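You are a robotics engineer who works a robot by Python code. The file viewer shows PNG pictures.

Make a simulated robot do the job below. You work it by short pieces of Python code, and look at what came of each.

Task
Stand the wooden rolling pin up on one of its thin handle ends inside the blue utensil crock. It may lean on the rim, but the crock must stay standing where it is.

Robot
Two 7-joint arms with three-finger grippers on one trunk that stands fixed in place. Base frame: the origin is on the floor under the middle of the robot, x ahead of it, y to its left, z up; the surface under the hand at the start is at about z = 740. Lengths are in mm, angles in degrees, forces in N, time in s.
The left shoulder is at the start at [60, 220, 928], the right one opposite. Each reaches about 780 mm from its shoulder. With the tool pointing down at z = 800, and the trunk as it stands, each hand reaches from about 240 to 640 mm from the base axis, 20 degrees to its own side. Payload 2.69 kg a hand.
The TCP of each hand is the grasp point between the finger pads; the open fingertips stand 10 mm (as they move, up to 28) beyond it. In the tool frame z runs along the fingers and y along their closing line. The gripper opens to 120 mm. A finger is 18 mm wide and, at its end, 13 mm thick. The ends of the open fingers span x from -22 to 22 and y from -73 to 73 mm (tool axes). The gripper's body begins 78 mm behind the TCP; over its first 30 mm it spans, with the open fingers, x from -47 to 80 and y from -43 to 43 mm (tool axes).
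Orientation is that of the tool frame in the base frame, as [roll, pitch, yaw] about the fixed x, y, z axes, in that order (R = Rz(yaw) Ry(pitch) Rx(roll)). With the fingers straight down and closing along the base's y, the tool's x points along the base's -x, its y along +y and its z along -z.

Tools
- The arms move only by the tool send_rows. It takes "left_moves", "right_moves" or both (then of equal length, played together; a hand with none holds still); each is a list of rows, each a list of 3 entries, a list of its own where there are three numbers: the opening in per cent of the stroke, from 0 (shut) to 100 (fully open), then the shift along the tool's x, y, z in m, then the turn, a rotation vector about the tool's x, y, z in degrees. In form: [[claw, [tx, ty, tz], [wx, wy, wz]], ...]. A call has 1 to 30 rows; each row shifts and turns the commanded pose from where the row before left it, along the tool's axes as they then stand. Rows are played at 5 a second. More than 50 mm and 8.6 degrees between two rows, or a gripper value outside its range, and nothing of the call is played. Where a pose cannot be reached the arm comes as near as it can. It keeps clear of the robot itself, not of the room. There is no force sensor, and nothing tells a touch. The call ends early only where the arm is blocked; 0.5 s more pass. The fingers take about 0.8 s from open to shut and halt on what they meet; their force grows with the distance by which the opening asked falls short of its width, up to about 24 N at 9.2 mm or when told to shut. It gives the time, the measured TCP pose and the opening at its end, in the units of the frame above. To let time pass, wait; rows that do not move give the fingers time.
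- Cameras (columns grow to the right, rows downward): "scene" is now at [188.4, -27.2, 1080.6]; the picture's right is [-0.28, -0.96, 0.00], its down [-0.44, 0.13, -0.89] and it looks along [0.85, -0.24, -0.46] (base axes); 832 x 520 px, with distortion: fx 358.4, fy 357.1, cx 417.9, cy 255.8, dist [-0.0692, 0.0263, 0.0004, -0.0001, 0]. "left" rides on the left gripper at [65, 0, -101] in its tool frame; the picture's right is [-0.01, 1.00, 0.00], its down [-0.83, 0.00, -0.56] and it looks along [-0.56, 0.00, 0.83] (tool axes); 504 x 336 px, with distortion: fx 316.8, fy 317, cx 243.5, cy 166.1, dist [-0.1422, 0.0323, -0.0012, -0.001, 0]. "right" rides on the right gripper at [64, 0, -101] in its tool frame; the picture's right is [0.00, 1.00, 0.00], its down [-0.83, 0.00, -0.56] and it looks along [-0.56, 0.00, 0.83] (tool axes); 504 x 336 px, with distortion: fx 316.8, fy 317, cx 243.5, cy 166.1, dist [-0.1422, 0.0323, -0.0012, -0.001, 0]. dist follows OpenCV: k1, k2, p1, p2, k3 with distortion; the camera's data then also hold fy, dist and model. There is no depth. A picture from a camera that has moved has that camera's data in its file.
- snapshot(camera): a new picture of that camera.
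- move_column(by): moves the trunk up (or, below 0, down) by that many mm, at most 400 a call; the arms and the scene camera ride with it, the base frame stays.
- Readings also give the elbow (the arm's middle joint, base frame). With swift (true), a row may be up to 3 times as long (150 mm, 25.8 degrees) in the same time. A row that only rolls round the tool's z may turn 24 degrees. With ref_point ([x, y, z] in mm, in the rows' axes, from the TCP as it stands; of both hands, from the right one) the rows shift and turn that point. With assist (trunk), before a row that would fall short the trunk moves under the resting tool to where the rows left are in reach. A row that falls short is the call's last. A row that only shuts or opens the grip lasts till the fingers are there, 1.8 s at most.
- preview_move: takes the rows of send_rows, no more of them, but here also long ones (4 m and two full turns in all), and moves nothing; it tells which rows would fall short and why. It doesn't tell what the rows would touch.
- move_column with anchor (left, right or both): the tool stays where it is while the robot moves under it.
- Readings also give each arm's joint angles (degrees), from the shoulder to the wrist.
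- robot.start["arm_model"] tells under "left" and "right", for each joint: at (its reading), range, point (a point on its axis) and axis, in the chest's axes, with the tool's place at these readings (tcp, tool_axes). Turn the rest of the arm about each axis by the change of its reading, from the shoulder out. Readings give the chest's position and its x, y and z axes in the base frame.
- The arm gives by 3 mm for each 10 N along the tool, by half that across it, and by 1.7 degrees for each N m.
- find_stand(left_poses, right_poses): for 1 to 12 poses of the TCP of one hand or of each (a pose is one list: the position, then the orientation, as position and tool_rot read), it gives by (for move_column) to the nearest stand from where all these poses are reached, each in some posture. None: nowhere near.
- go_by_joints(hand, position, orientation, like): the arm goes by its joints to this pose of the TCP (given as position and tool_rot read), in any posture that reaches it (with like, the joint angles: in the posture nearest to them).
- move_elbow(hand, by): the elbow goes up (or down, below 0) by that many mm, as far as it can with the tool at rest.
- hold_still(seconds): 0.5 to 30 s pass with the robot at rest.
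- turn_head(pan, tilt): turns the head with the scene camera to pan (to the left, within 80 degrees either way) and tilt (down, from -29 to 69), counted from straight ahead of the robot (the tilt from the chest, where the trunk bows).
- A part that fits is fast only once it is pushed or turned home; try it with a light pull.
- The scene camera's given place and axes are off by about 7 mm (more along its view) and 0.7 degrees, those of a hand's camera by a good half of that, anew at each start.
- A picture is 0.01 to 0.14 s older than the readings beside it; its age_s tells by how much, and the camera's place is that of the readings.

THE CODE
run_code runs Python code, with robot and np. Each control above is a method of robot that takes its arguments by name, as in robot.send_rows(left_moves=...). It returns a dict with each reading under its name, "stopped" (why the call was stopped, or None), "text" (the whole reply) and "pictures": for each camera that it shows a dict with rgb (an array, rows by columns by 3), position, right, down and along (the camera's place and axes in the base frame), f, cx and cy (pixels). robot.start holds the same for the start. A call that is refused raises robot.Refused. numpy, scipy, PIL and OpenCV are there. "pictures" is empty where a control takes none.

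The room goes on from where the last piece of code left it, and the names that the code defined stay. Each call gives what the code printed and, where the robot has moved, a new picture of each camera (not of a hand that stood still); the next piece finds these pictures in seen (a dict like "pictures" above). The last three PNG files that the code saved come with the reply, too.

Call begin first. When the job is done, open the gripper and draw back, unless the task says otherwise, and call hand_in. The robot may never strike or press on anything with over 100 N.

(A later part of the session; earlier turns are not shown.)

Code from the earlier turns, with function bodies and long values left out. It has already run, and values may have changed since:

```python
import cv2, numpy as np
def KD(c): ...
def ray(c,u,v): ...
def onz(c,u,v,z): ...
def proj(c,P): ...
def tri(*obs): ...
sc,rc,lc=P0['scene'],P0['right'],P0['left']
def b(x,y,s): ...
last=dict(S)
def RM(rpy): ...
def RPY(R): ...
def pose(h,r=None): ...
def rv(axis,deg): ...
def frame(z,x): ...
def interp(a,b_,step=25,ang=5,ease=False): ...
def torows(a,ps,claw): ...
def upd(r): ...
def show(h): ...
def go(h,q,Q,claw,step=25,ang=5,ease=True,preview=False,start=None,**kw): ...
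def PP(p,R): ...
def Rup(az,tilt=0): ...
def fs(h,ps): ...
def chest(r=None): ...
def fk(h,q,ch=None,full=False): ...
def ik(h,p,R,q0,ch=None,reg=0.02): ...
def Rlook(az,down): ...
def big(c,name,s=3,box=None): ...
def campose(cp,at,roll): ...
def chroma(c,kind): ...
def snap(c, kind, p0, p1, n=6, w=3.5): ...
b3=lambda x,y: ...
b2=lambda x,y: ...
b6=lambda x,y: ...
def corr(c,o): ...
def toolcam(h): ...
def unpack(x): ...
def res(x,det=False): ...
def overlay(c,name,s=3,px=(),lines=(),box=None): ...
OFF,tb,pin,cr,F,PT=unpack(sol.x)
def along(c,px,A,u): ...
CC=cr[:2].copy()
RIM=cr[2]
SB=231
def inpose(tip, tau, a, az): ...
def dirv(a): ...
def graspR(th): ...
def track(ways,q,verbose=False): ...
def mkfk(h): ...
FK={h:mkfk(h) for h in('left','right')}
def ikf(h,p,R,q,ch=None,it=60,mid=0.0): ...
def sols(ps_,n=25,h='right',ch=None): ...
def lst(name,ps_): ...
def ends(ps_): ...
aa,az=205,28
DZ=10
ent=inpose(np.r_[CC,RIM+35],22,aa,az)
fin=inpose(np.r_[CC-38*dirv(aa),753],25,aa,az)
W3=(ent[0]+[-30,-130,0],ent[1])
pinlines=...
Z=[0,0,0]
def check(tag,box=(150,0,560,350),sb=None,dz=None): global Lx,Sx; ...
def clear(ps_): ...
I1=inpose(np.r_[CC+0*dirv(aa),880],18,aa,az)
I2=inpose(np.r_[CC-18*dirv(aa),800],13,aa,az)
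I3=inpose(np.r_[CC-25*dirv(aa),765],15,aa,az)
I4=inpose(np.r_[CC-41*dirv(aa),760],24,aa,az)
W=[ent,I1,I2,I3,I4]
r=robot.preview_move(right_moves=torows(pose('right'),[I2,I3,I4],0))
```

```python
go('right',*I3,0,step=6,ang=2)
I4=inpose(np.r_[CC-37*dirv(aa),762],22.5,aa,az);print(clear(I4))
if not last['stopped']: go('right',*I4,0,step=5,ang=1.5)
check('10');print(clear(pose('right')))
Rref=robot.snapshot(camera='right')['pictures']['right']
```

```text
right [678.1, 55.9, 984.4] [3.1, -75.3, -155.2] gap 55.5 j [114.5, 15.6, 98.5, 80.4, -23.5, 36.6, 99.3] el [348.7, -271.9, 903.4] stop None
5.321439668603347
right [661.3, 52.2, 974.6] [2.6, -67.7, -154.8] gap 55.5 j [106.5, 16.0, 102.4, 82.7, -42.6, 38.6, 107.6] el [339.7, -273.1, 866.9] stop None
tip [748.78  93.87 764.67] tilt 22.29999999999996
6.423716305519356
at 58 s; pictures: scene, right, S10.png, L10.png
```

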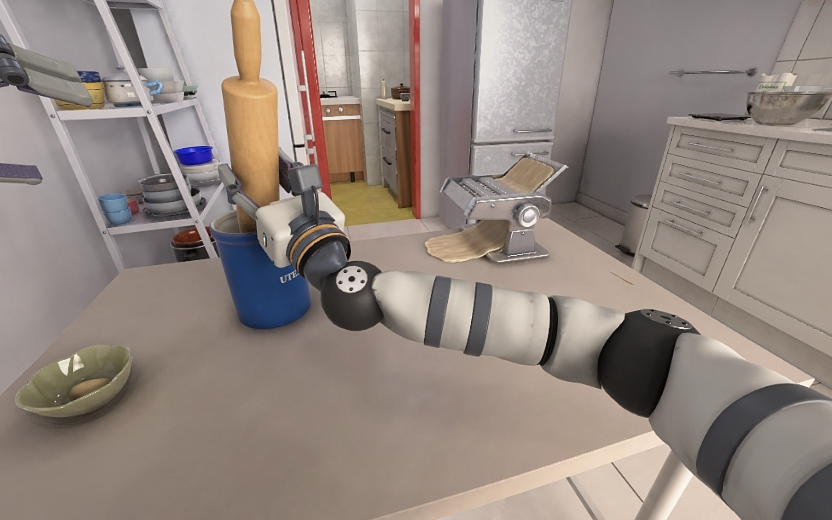

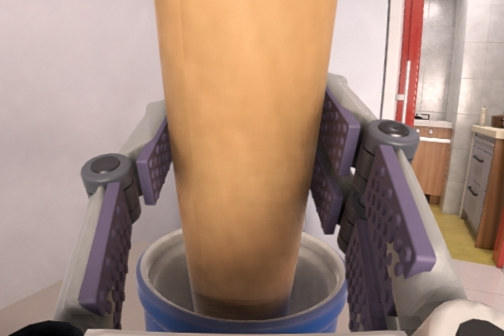

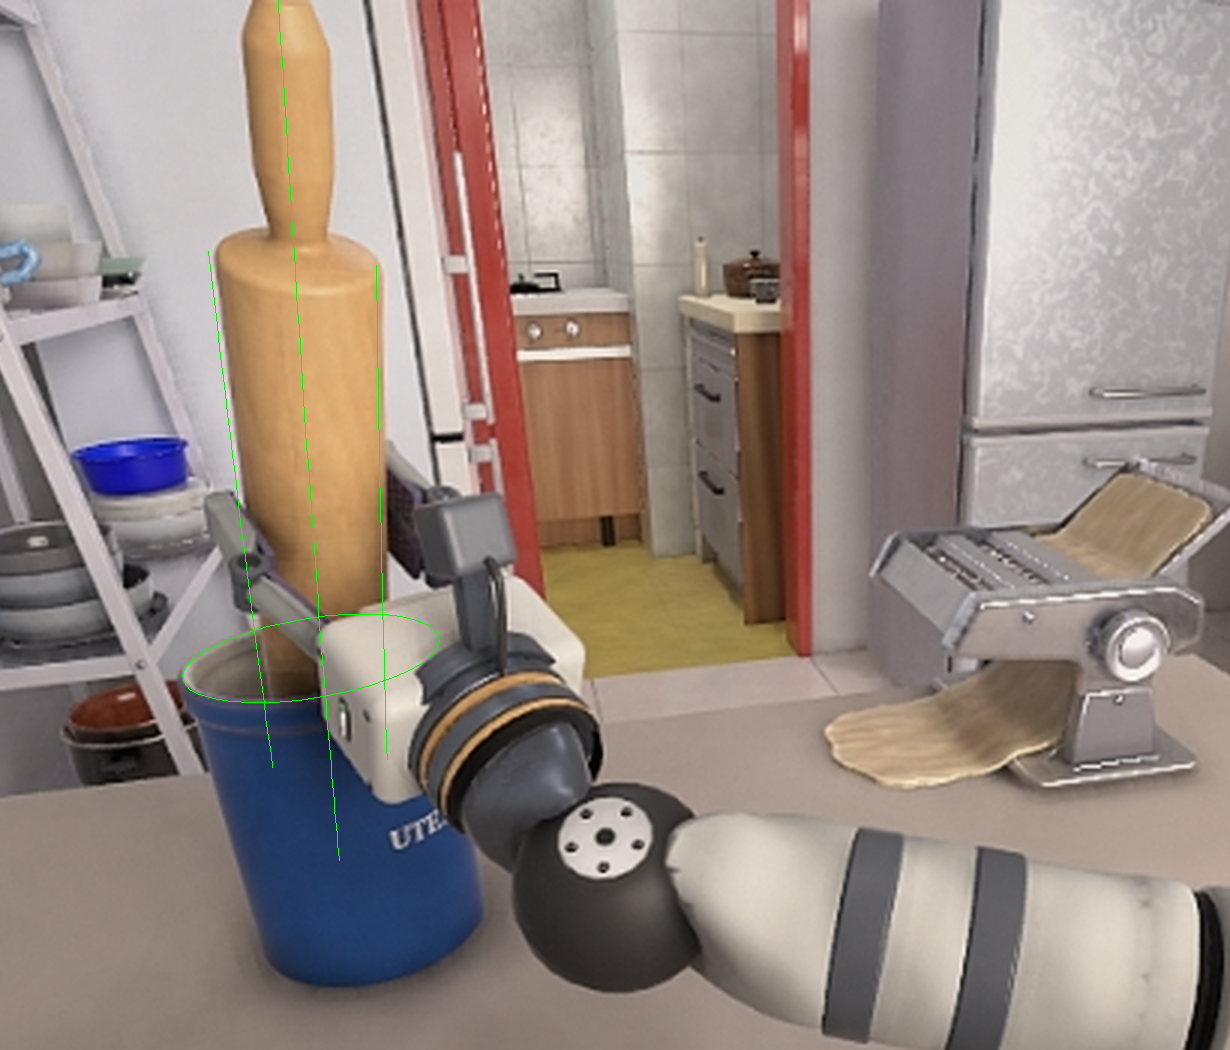

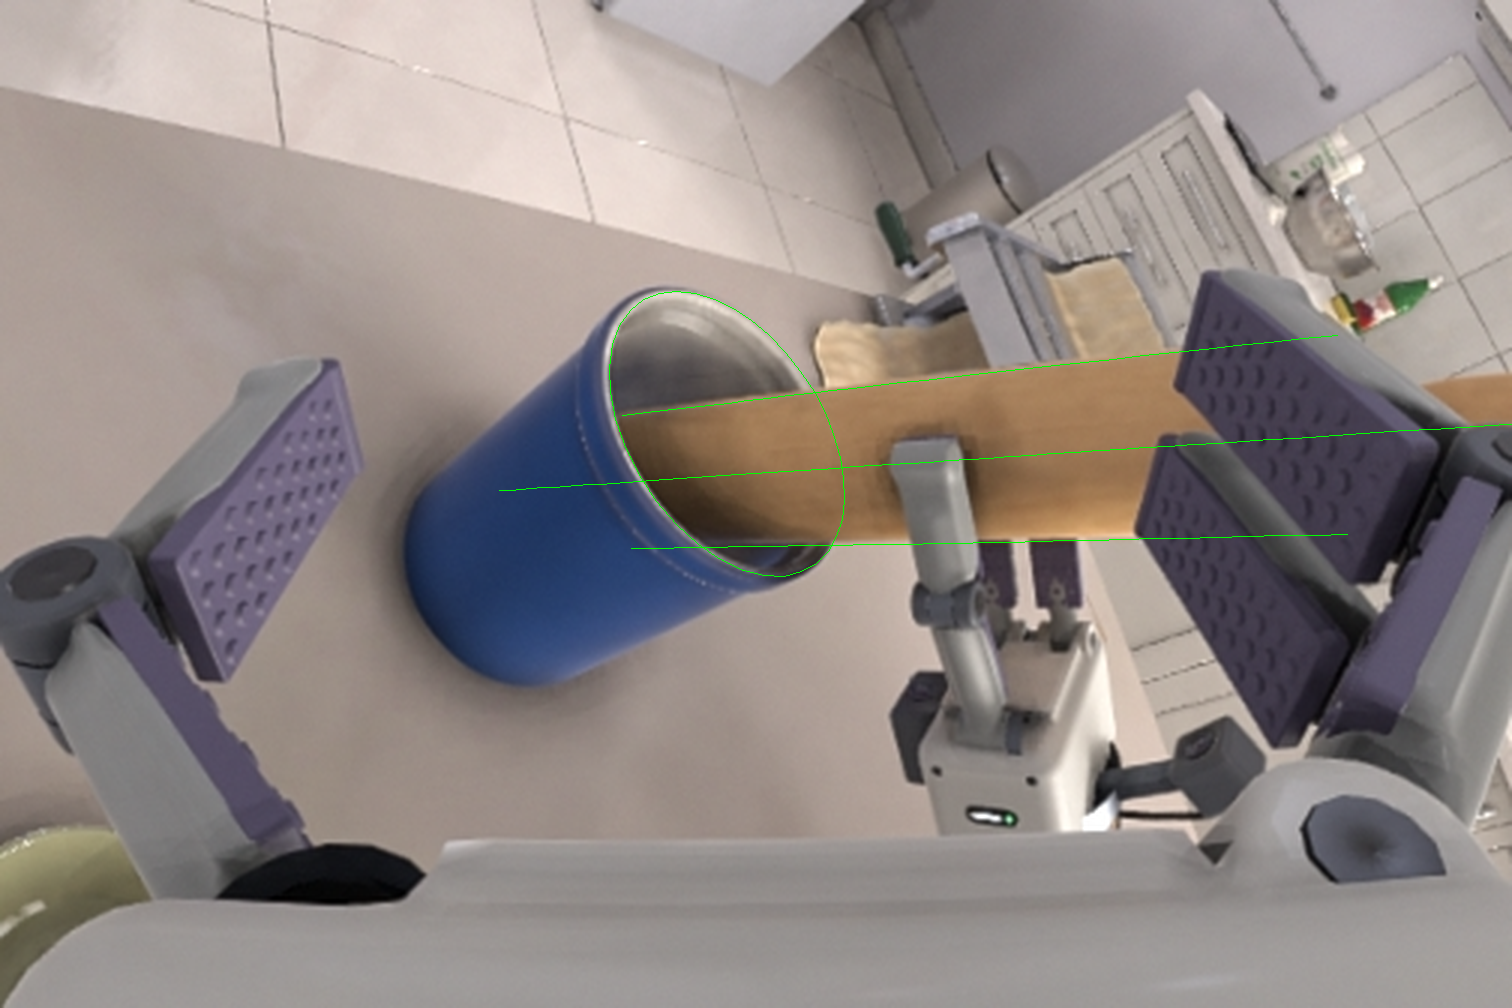

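```python
def gray(c): return cv2.cvtColor(c['rgb'],cv2.COLOR_RGB2GRAY).astype(np.float32)
def shift(a,b_,box):
    x0,y0,x1,y1=box;Wm=np.array([[1,0,x0],[0,1,y0]],np.float32)
    try:
        cc,Wm=cv2.findTransformECC(gray(a)[y0:y1,x0:x1],gray(b_),Wm,cv2.MOTION_TRANSLATION,(3,100,1e-5),None,3)
        return (Wm[:,2]-[x0,y0]).round(2)
    except cv2.error: return None
def widths(c):
    l=snap(c,'pin',(156,10),(164,80),3,6);r_=snap(c,'pin',(335,10),(329,60),3,6)
    return round(np.mean([p[0] for p in l]),2),round(np.mean([p[0] for p in r_]),2)
def snaps(): return {k:robot.snapshot(camera=k)['pictures'][k] for k in('scene','left','right')}
def report(ref):
    n=snaps();p,R=pose('right')
    print(' tip',p+R@[-SB,0,DZ],'tilt',np.degrees(np.arccos(R[2,0])).round(1),'edges',widths(n['right']),
      '\n   scene: pin top',shift(ref['scene'],n['scene'],(226,60,276,104)),'hand',shift(ref['scene'],n['scene'],(268,205,335,262)),
      'left: thumb',shift(ref['left'],n['left'],(302,185,330,215)),'crock',shift(ref['left'],n['left'],(130,90,215,200)),'grain',shift(ref['right'],n['right'],(175,10,315,120)))
    return n
ref=snaps();report(ref)
def step(d,claw=0):
    p,R=pose('right');upd(robot.send_rows(right_moves=[[claw,[float(x) for x in R.T@np.array(d)/2000],Z]]*2))
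    if last['stopped']: print(last['stopped'])
ax=-pose('right')[1][:,0]
for i in range(4):
    step(ax*3);n=report(ref)
```

```text
tip [748.78  93.87 764.67] tilt 22.3 edges (np.float64(158.68), np.float64(332.0)) 
   scene: pin top [-0.01  0.01] hand [-0.03  0.02] left: thumb [-0.    0.03] crock [-0.03  0.03] grain [0.03 0.  ]
 tip [750.19  93.35 761.47] tilt 22.3 edges (np.float64(158.68), np.float64(332.0)) 
   scene: pin top [0.01 2.58] hand [-0.32  1.76] left: thumb [-3.17 -0.67] crock [0.12 0.05] grain [0.02 0.05]
 tip [750.19  93.45 758.47] tilt 22.3 edges (np.float64(158.71), np.float64(332.07)) 
   scene: pin top [0.48 5.16] hand [0.07 3.9 ] left: thumb [-5.28  0.15] crock [0.05 0.03] grain [-0.04 -0.09]
 tip [753.65  94.41 757.97] tilt 22.3 edges (np.float64(158.71), np.float64(332.0)) 
   scene: pin top [0.24 6.61] hand [-0.46  4.62] left: thumb [-7.64 -1.31] crock [-0.03  0.02] grain [0.18 0.22]
 tip [753.86  94.95 754.34] tilt 22.4 edges (np.float64(158.77), np.float64(331.97)) 
   scene: pin top [0.46 9.83] hand [-0.56  7.01] left: thumb [-11.1   -1.53] crock [-0.03  0.01] grain [0.11 0.54]
at 61 s; pictures: scene, right
```

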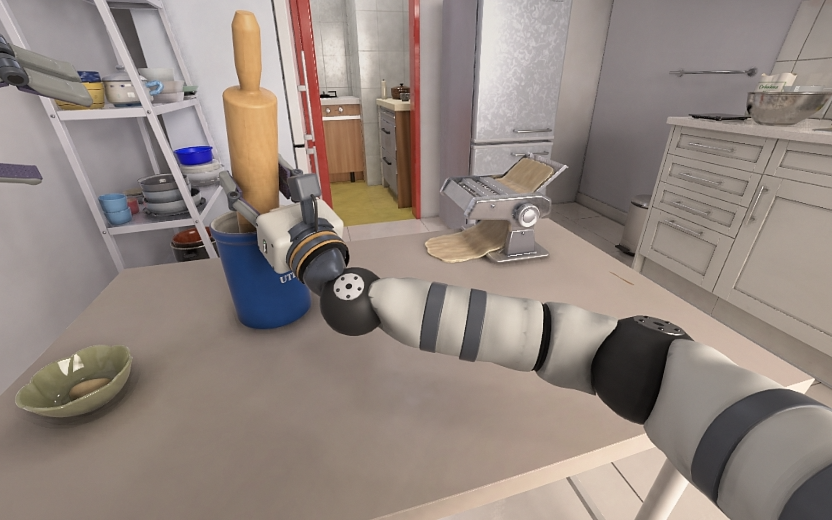

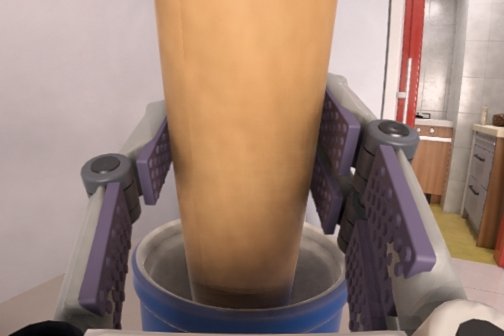

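```python
for i in range(3):
    prev=n;step([0,0,-2]);n=report(ref)
    d=shift(prev['scene'],n['scene'],(226,70,276,114));g=shift(prev['right'],n['right'],(175,10,315,120));print('   step: pin top',d,'grain',g)
    if d[1]<0.8 or abs(g[1])>1.2: print('touch?');break
```

```text
tip [753.69  95.05 749.84] tilt 22.4 edges (np.float64(158.77), np.float64(331.93)) 
   scene: pin top [ 0.86 12.83] hand [-0.24  9.8 ] left: thumb None crock [-0.01  0.  ] grain [0.21 0.26]
   step: pin top [0.43 3.  ] grain [ 0.07 -0.16]
 tip [753.7   95.86 751.81] tilt 22.5 edges (np.float64(158.74), np.float64(332.0)) 
   scene: pin top [ 0.55 13.43] hand [-0.42 10.97] left: thumb None crock [-0.06  0.04] grain [0.3  0.63]
   step: pin top [-0.31  0.61] grain [0.09 0.2 ]
touch?
at 63 s; pictures: scene, right
```

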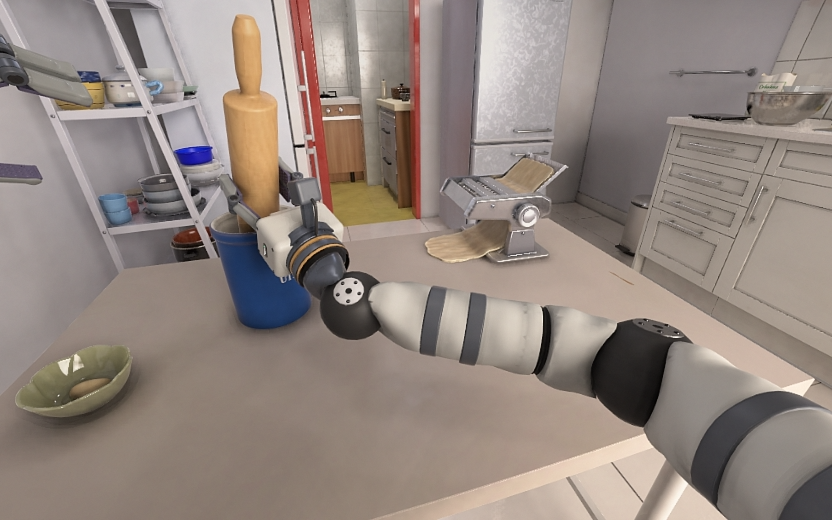

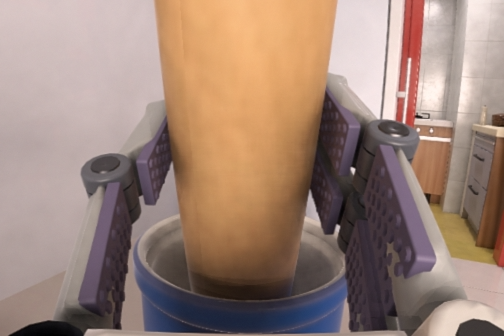

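```python
prev=n;step([0,0,-1.5]);n=report(ref)
print('step: pin top',shift(prev['scene'],n['scene'],(226,70,276,114)),'hand',shift(prev['scene'],n['scene'],(268,215,335,272)),'grain',shift(prev['right'],n['right'],(175,10,315,120)),'rim in hand cam',shift(prev['right'],n['right'],(140,290,340,325)))
show('right');big(n['left'],'L11')
```

```text
tip [753.75  95.88 751.68] tilt 22.6 edges (np.float64(158.81), np.float64(332.0)) 
   scene: pin top [ 1.17 14.32] hand [ 0.05 12.03] left: thumb None crock [-0.32 -0.18] grain [0.29 0.76]
step: pin top [0.58 0.85] hand [0.45 1.11] grain [-0.05  0.12] rim in hand cam [ 0.06 -1.52]
right [665.2, 53.9, 961.1] [2.6, -67.4, -154.9] gap 55.5 j [104.7, 15.0, 102.5, 80.4, -46.8, 38.1, 110.5] el [338.7, -267.1, 855.2] stop None
at 63 s; pictures: scene, L11.png
```

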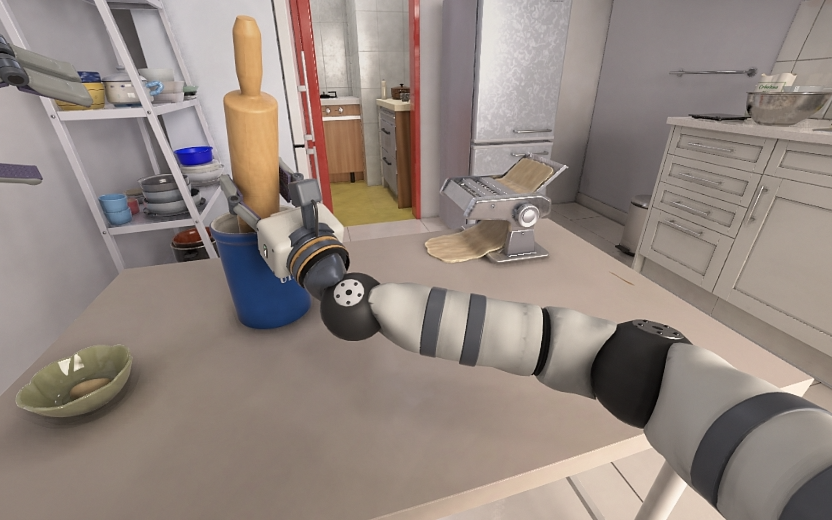

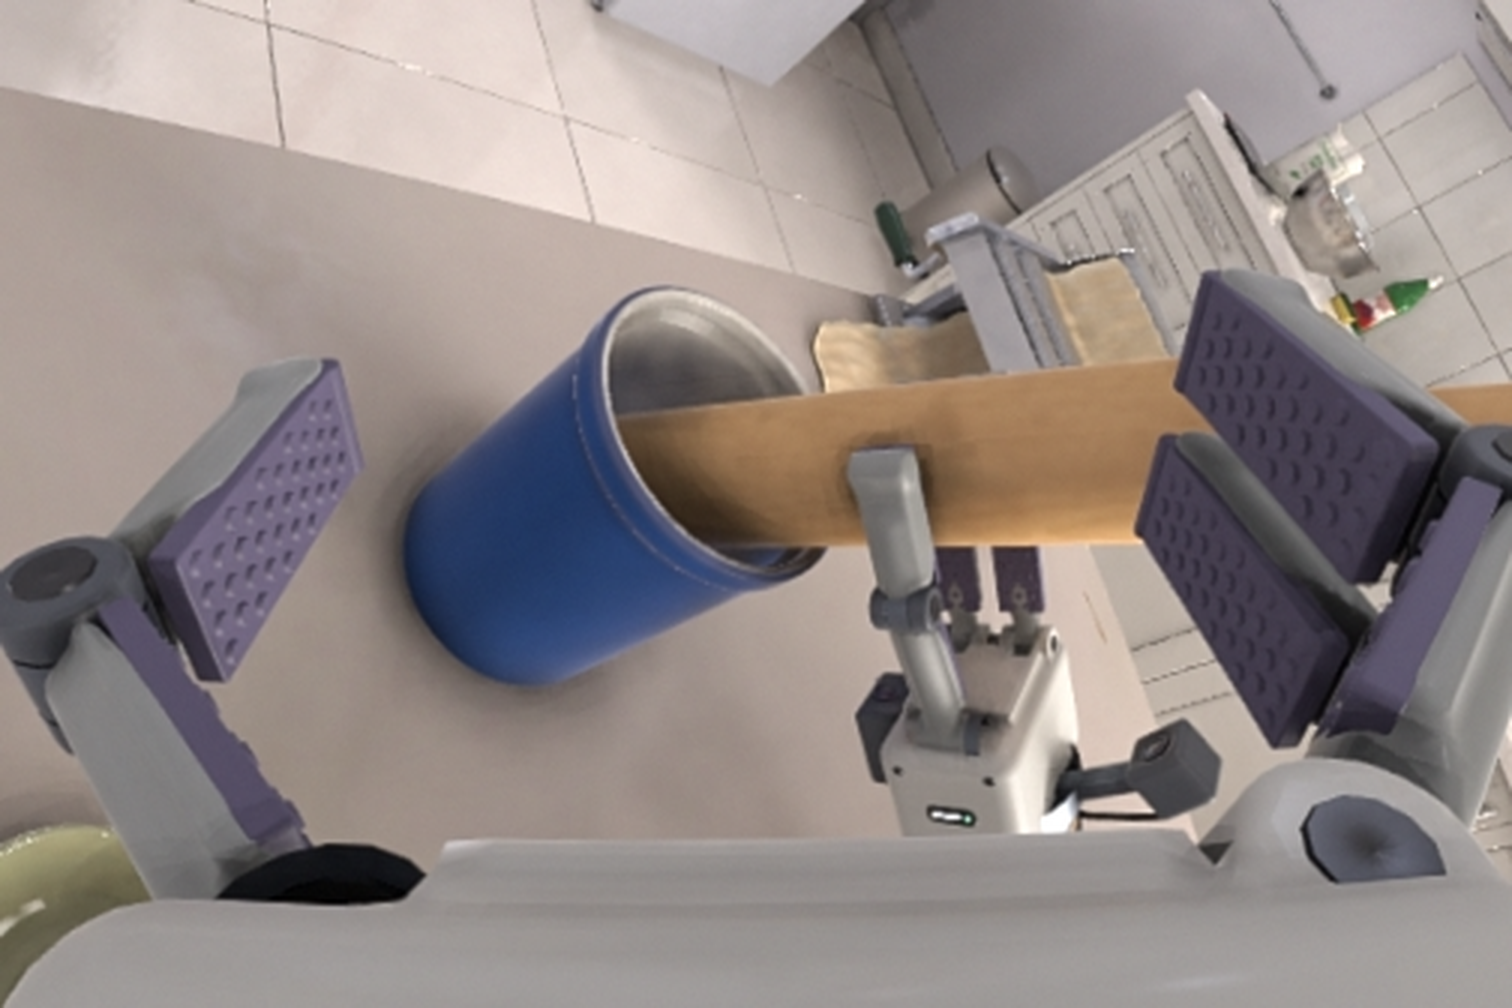

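```python
base=n
for i in range(3):
    prev=n;step([0,0,-1.5]);n=report(ref)
    d=shift(base['scene'],n['scene'],(226,75,276,119));g=shift(base['right'],n['right'],(175,10,315,120))
    print('  since base: pin top',d,'hand',shift(base['scene'],n['scene'],(268,215,335,272)),'grain',g,'rim in hand cam',shift(base['right'],n['right'],(140,290,340,322)),'thumb',shift(base['left'],n['left'],(285,188,318,215)))
    if abs(g[1])>1.5 or d[1]<0.6*1.5*(i+1)-0.5: print('touch');break
show('right')
```

```text
tip [752.98  93.45 750.85] tilt 22.7 edges (np.float64(158.74), np.float64(332.0)) 
   scene: pin top [ 1.68 14.7 ] hand [ 0.49 12.42] left: thumb None crock [-0.55 -0.28] grain [0.26 0.86]
  since base: pin top [0.52 0.41] hand [0.45 0.38] grain [-0.05  0.08] rim in hand cam [-0.22 -0.48] thumb [-0.22 -0.12]
 tip [752.8   95.38 750.22] tilt 23.2 edges (np.float64(158.68), np.float64(332.03)) 
   scene: pin top [ 2.59 15.75] hand [ 1.22 14.26] left: thumb None crock [-0.65 -0.36] grain [0.33 0.82]
  since base: pin top [1.47 1.48] hand [1.19 2.22] grain [0.02 0.07] rim in hand cam [-0.03 -3.29] thumb [-0.32  1.25]
 tip [752.93  95.44 750.22] tilt 23.2 edges (np.float64(158.71), np.float64(332.13)) 
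   scene: pin top [ 3.02 15.85] hand [ 1.39 14.2 ] left: thumb None crock [-0.82 -0.37] grain [0.31 0.89]
  since base: pin top [1.85 1.57] hand [1.34 2.17] grain [0.01 0.17] rim in hand cam [-0.34 -3.56] thumb [-0.4   1.08]
touch
right [662.6, 52.1, 958.6] [2.3, -66.8, -154.6] gap 55.5 j [104.2, 15.1, 102.6, 80.6, -48.2, 38.2, 111.4] el [340.1, -269.5, 852.1] stop None
at 65 s; pictures: scene
```

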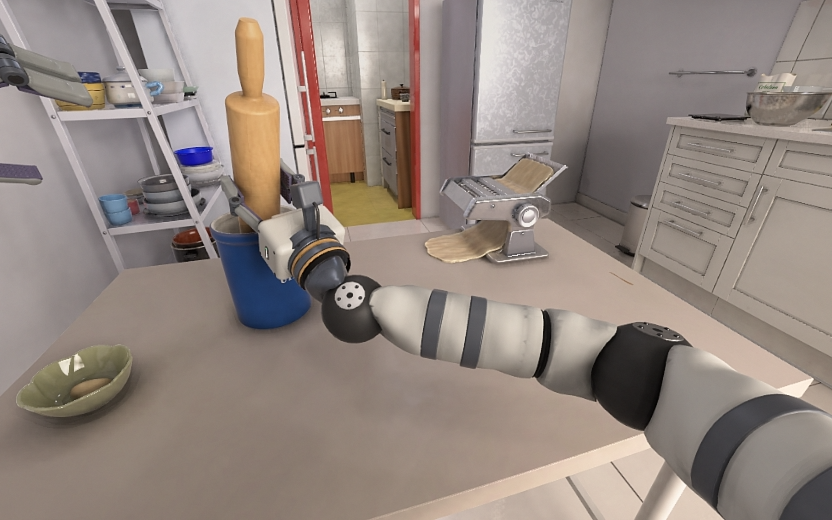

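```python
step([0,0,5]);n=report(ref);print('clear',clear(pose('right')))
p,R=pose('right');tip=p+R@[-SB,0,DZ];t0=np.degrees(np.arccos(R[2,0]))
hdir=np.r_[R[:2,0],0];hdir/=np.linalg.norm(hdir);axr=np.cross([0,0,1],hdir)
dR=rv(axr,24.0-t0);tg=(tip+dR@(p-tip),dR@R);print('planned clear',clear(tg),'tip offset',tip[:2]-CC,'lean dir',hdir)
go('right',*tg,0,step=1.5,ang=.4)
n=report(ref);print('clear',clear(pose('right')));big(n['right'],'R12')
```

```text
tip [753.42  94.57 750.78] tilt 22.6 edges (np.float64(158.71), np.float64(332.23)) 
   scene: pin top [ 2.69 14.45] hand [ 1.1  11.83] left: thumb None crock [-0.4  -0.24] grain [0.22 0.94]
clear 4.228835749964979
planned clear -0.21943978319771418 tip offset [36.33 18.54] lean dir [-0.9  -0.43  0.  ]
right [660.6, 51.3, 958.0] [2.3, -66.1, -154.8] gap 55.5 j [103.6, 15.3, 102.7, 81.1, -49.7, 38.9, 112.0] el [338.1, -269.3, 849.8] stop None
 tip [753.38  95.4  750.86] tilt 23.9 edges (np.float64(158.71), np.float64(332.36)) 
   scene: pin top [ 4.79 17.61] hand [ 2.88 17.92] left: thumb None crock [-0.43 -0.17] grain [0.37 1.36]
clear 0.31385645707904786
at 67 s; pictures: scene, R12.png
```

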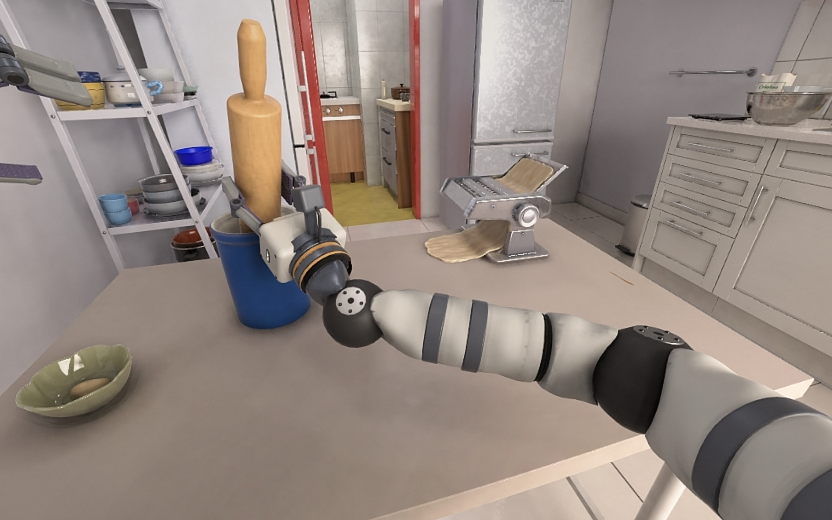

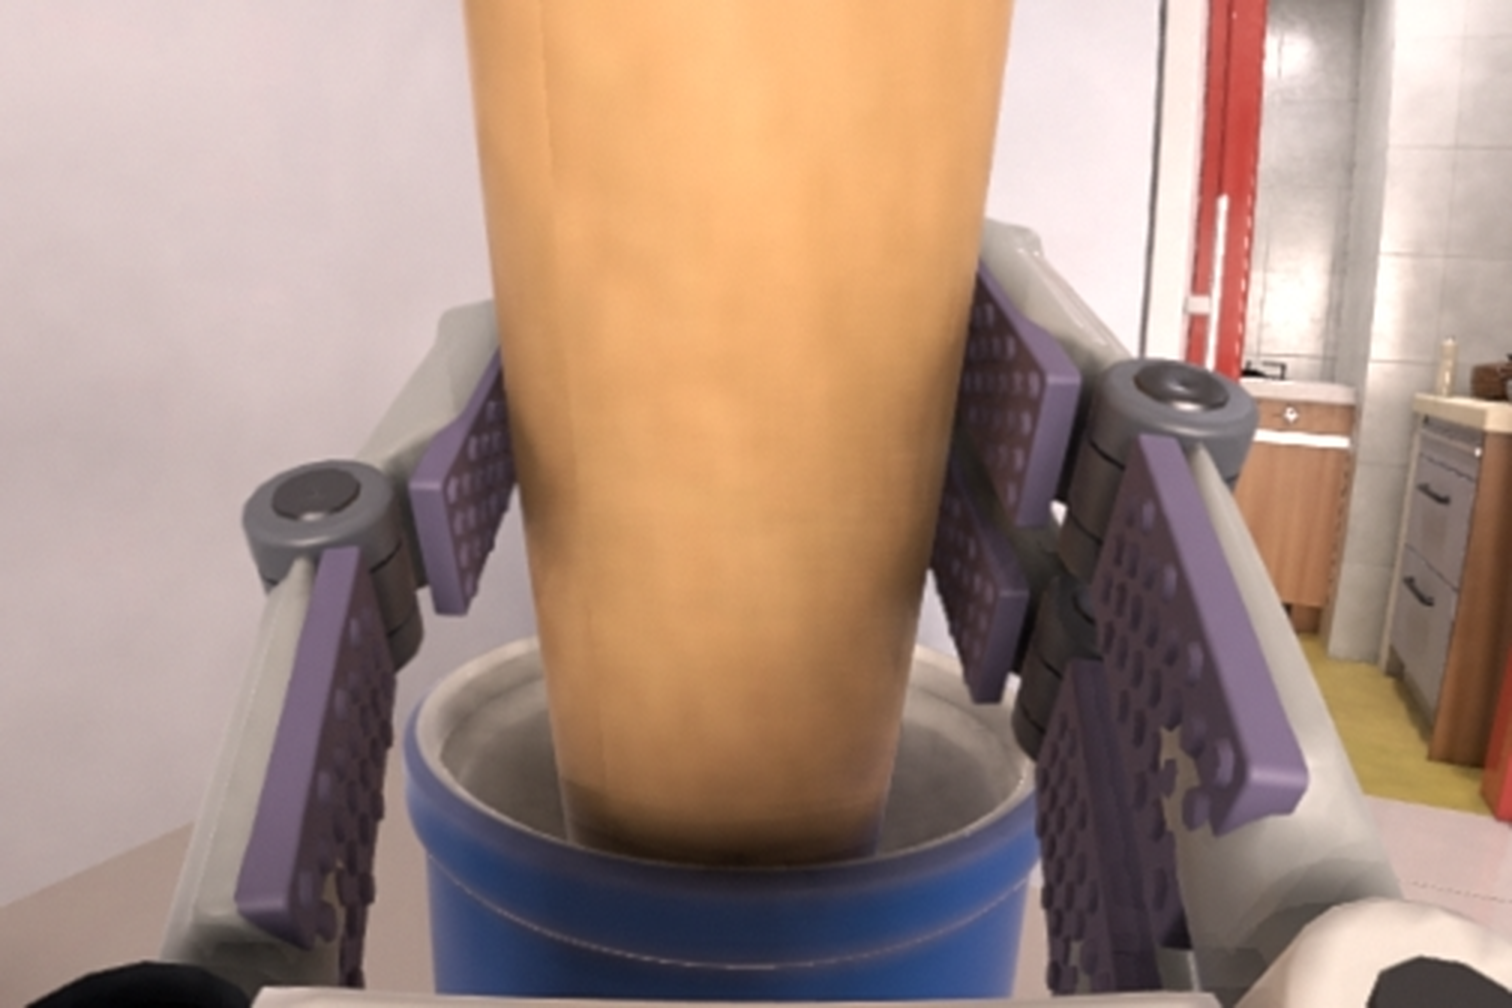

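```python
pre_rel=n
r=upd(robot.send_rows(right_moves=[[c_,Z,Z] for c_ in (38,41,44,47,50,53,53,53)]));show('right')
upd(robot.hold_still(seconds=1.5))
n=report(ref);print('pin top moved',shift(pre_rel['scene'],n['scene'],(228,78,280,122)));big(n['left'],'L13');big(n['right'],'R13',2)
```

```text
right [661.9, 50.1, 956.4] [2.4, -66.0, -154.9] gap 63.7 j [103.3, 15.3, 102.7, 80.9, -50.5, 38.8, 112.6] el [334.0, -271.5, 848.7] stop None
 tip [755.    94.35 749.34] tilt 24.0 edges (np.float64(154.04), np.float64(327.47)) 
   scene: pin top [ 4.95 20.33] hand [ 3.71 19.37] left: thumb None crock [-0.25 -0.1 ] grain [-6.42  5.81]
pin top moved [0.21 2.83]
at 72 s; pictures: scene, right, L13.png, R13.png
```

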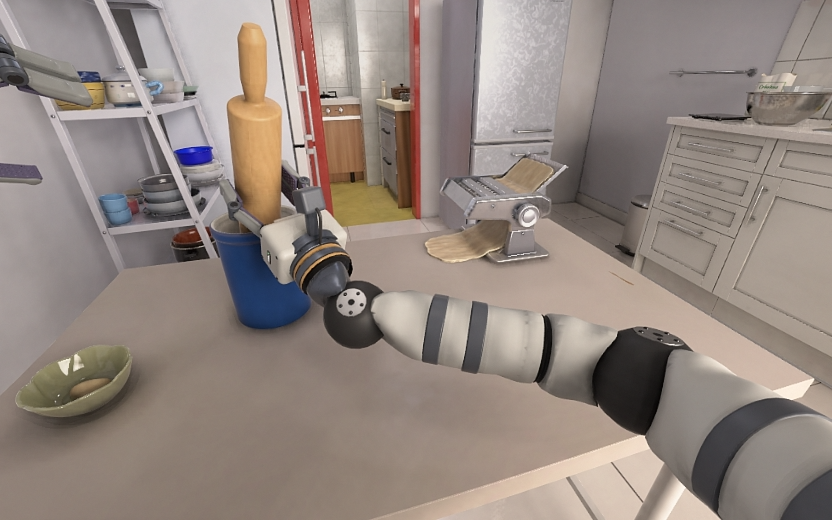

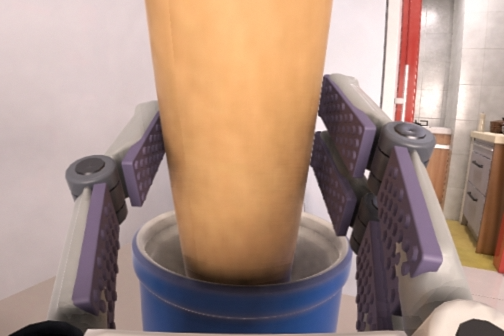

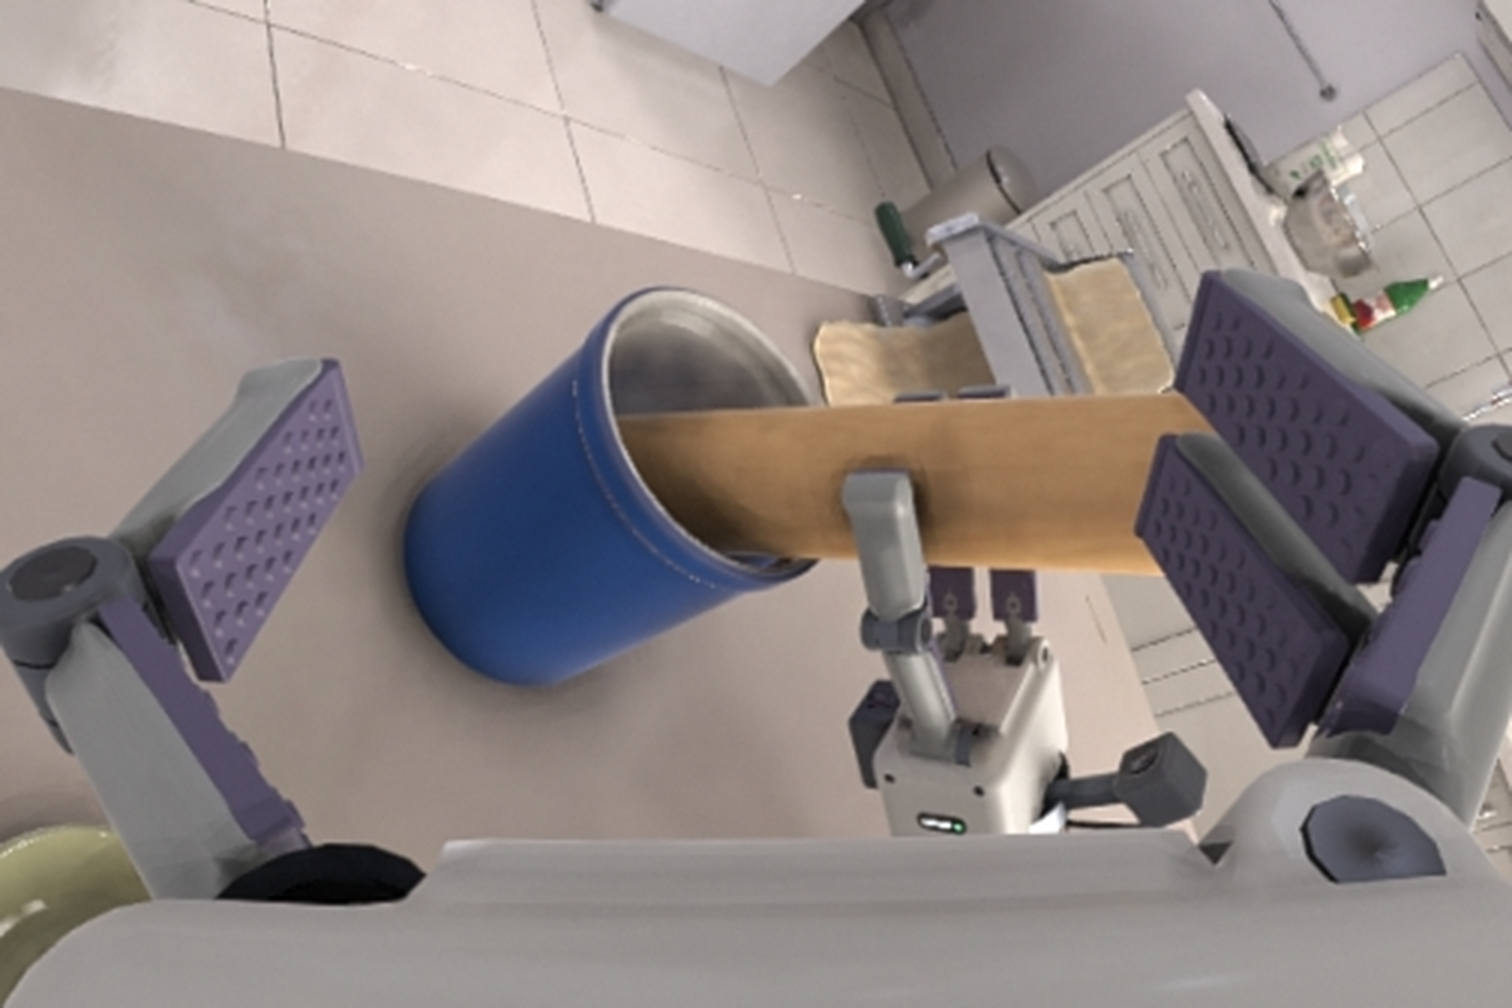

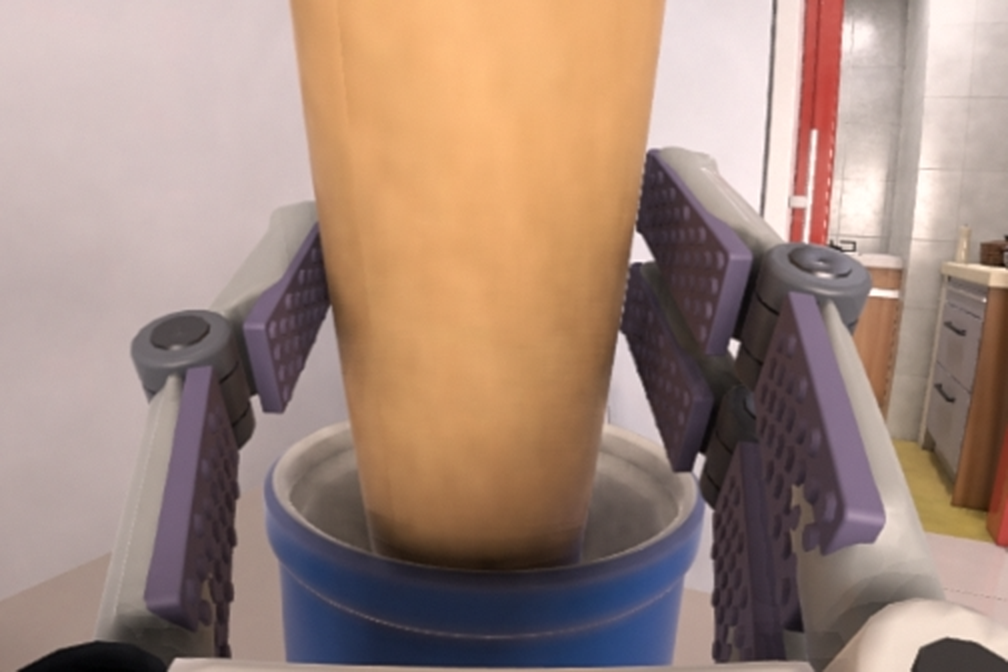

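```python
a1=n
r=upd(robot.send_rows(right_moves=[[c_,Z,Z] for c_ in (57,61,66,72,80,90,100,100)]));show('right')
upd(robot.hold_still(seconds=2))
n=snaps();print('pin top moved',shift(a1['scene'],n['scene'],(228,80,280,124)),'crock',shift(ref['left'],n['left'],(130,90,215,200)))
```

```text
right [661.9, 50.1, 956.3] [2.3, -66.0, -154.8] gap 120.0 j [103.3, 15.3, 102.7, 80.9, -50.5, 38.8, 112.6] el [334.0, -271.5, 848.7] stop None
pin top moved [ 0.04 -0.02] crock [-0.25 -0.15]
at 77 s; pictures: scene, right
```

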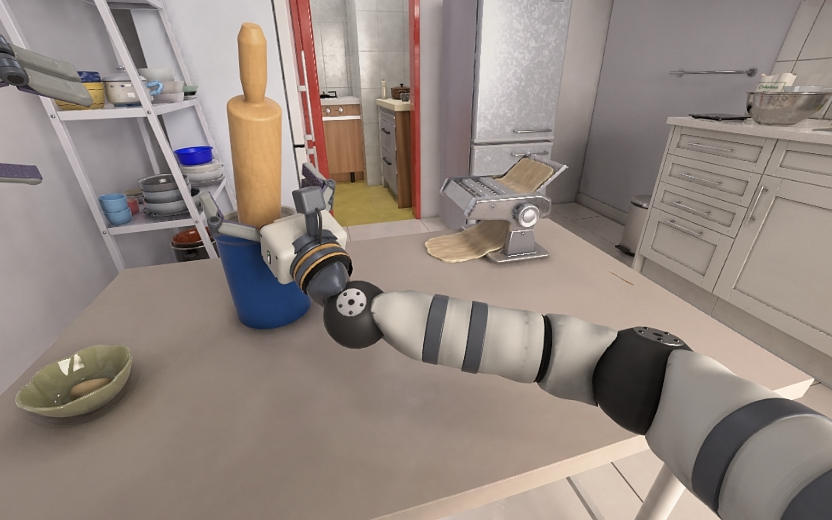

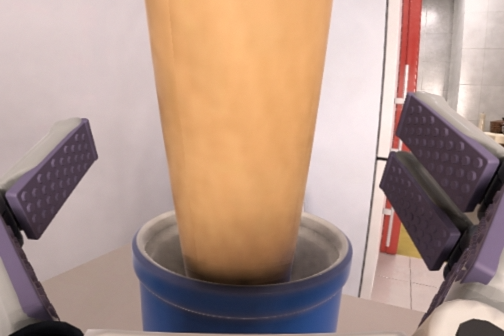

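```python
p,R=pose('right');hz=np.r_[R[:2,2],0];hz/=np.linalg.norm(hz)
B1=(p-hz*100,R);B2=(np.array([560,-200,960.]),Rlook(35,0))
q=np.array(last['right_joint angles'])
for ps_ in interp((p,R),B1,50,10)+interp(B1,B2,50,10):
    q,e=ikf('right',*ps_,q,mid=2);PJ=FK['right'](q,chest())[3];print(q.round(),round(e,1),ps_[0].round(),'el',PJ[3].round(),'wr',PJ[5].round())
t=robot.preview_move(right_moves=torows((p,R),[B1,B2],100))['text'];print(t)
t1=robot.preview_move(right_moves=torows((p,R),[B1],100))['text']
if 'every row' in t1: go('right',*B1,100,step=10)
```

```text
[102.  21. 102.  92. -46.  43. 107.] 0.0 [632.  35. 956.] el [ 330. -298.  848.] wr [454. -59. 867.]
[101.  26. 101. 102. -44.  47. 104.] 0.0 [603.  19. 956.] el [ 321. -323.  846.] wr [425. -75. 867.]
[100.  31. 101. 111. -42.  51. 101.] 0.0 [573.   4. 956.] el [ 310. -346.  845.] wr [395. -90. 867.]
[103.  41. 101. 117. -33.  46. 100.] 0.0 [571. -37. 957.] el [ 290. -389.  865.] wr [ 389. -139.  885.]
[106.  51. 101. 121. -25.  39. 100.] 0.0 [568. -78. 958.] el [ 262. -427.  886.] wr [ 384. -187.  903.]
[111.  60.  99. 122. -17.  30.  99.] 0.0 [ 565. -119.  959.] el [ 230. -457.  908.] wr [ 381. -234.  922.]
[118.  68.  95. 121.  -6.  20.  95.] 0.0 [ 563. -159.  959.] el [ 197. -479.  928.] wr [ 380. -281.  941.]
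[135.  74.  79. 118.  11.   9.  84.] 0.0 [ 560. -200.  960.] el [ 166. -492.  953.] wr [ 380. -326.  960.]
every row is in reach
right [573.7, 3.8, 955.0] [2.3, -66.0, -154.8] gap 120.0 j [100.3, 30.7, 100.9, 110.7, -42.0, 50.8, 101.0] el [308.6, -345.6, 843.1] stop None
at 81 s; pictures: scene, right
```

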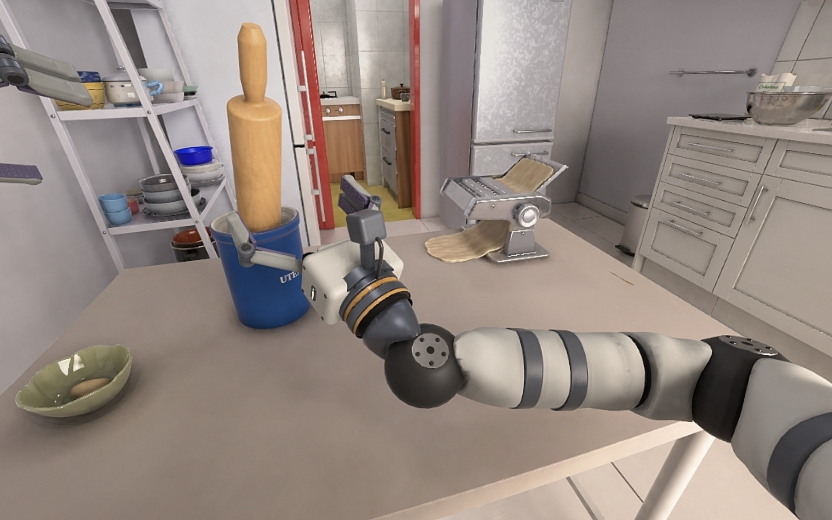

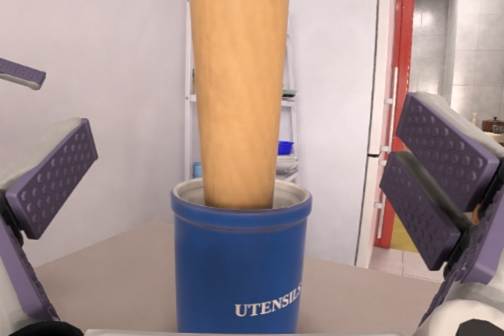

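```python
go('right',[550,-190,960.],Rlook(40,0),100,step=15,ang=3)
pl,Rl=pose('left');tl=(pl-Rl[:,2]*30+[-30,30,0],Rl)
if 'every row' in go('left',*tl,100,preview=True)['text']: go('left',*tl,100,step=15)
upd(robot.hold_still(seconds=1));e1=snaps();upd(robot.hold_still(seconds=10));e2=snaps()
print('pin top over 10 s',shift(e1['scene'],e2['scene'],(228,80,280,124)))
for nm,box in(('crock',(215,255,320,335)),('bowl',(10,340,140,425)),('pasta',(420,170,555,265)),('door',(300,20,420,200))): print(nm,'vs start',shift(sc,e2['scene'],box))
Sx=corr(e2['scene'],OFF['scene']);Lx=corr(e2['left'],OFF['left'])
circ=lambda r_,z:[np.r_[CC+r_*dirv(t),z] for t in range(0,361,10)]
overlay(Sx,'Sfin',3,lines=[circ(59.6,RIM)],box=(150,0,400,350));overlay(Lx,'Lfin',3,lines=[circ(59.6,RIM)])
```

```text
right [550.5, -191.3, 963.1] [91.8, -89.8, 128.3] gap 120.0 j [140.6, 73.9, 73.3, 116.9, 5.7, 2.3, 90.2] el [163.8, -493.3, 960.9] stop None
every row is in reach
left [581.7, 288.1, 1055.2] [115.5, -42.5, 33.3] gap 119.9 j [133.7, 64.9, 111.4, 84.0, -66.4, -55.0, -153.7] el [201.2, 471.8, 973.0] stop None
pin top over 10 s [0.05 0.02]
crock vs start [0.46 1.31]
bowl vs start [1.5  1.12]
pasta vs start [-0.61 -0.05]
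door vs start [0.12 0.33]
at 98 s; pictures: scene, right, left, Sfin.png, Lfin.png
```

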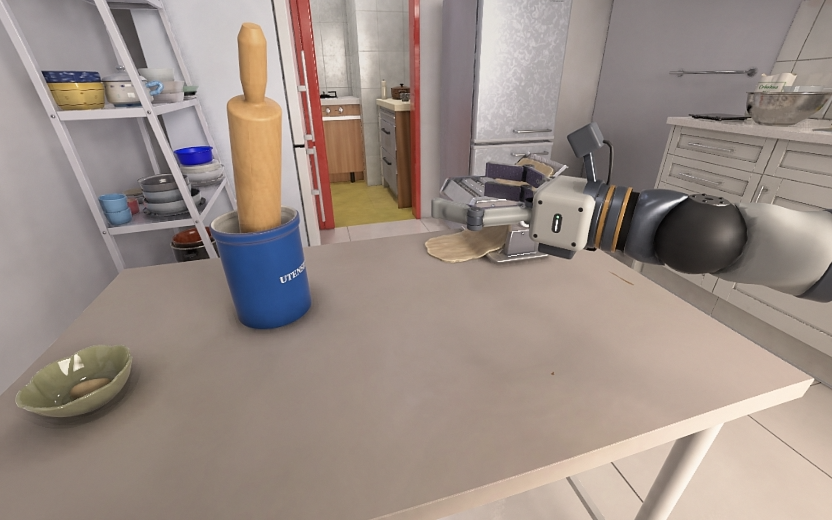

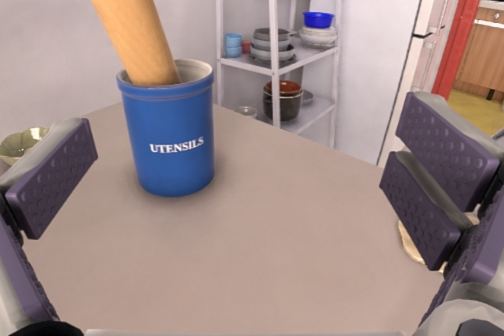

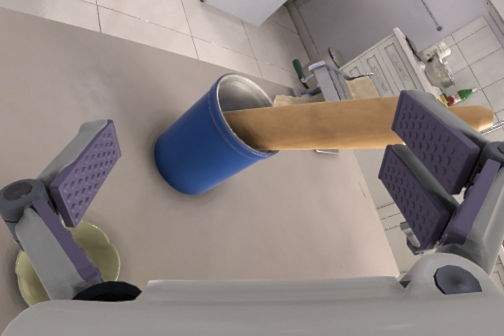

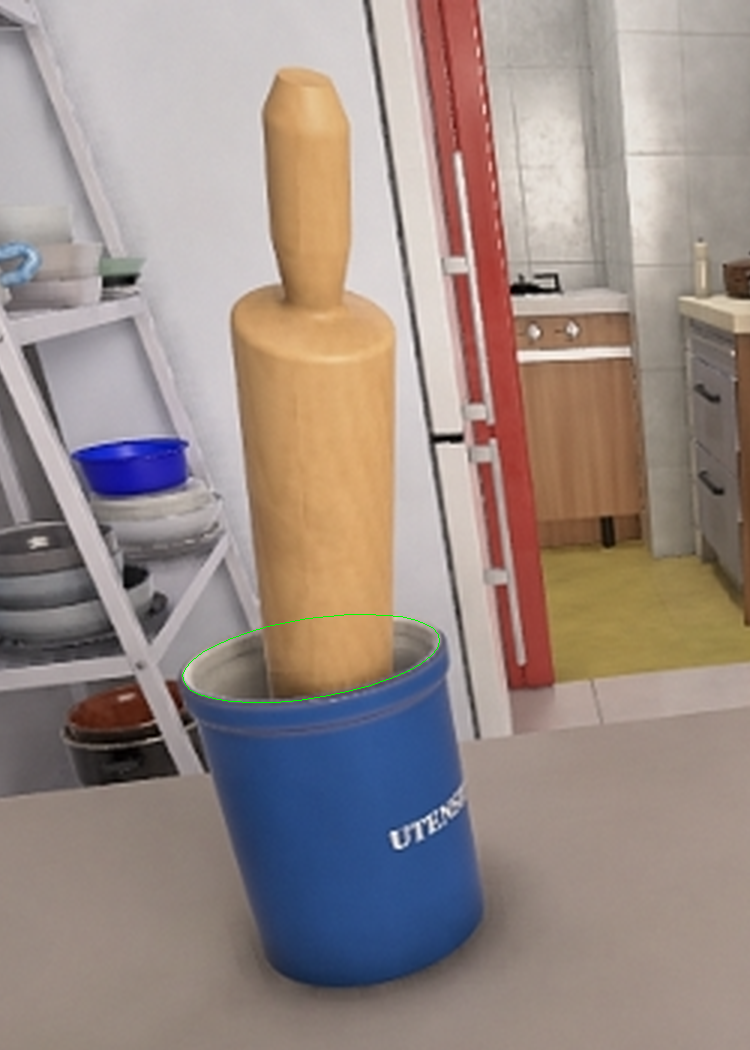

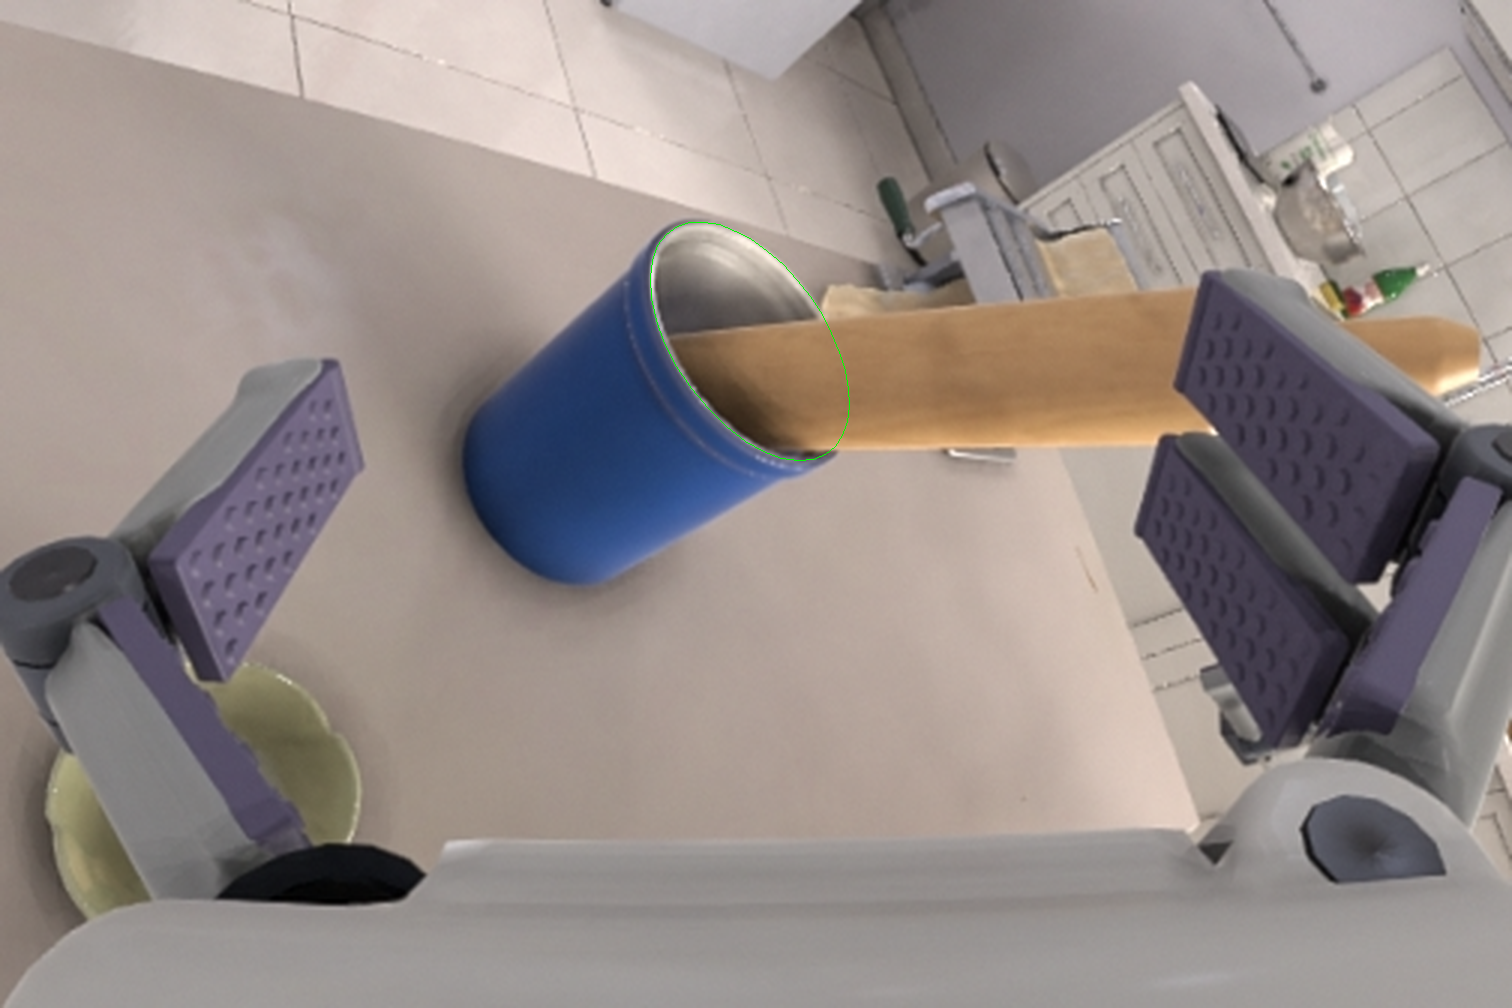

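Request:
hand_in()

```text
Handed in.
```

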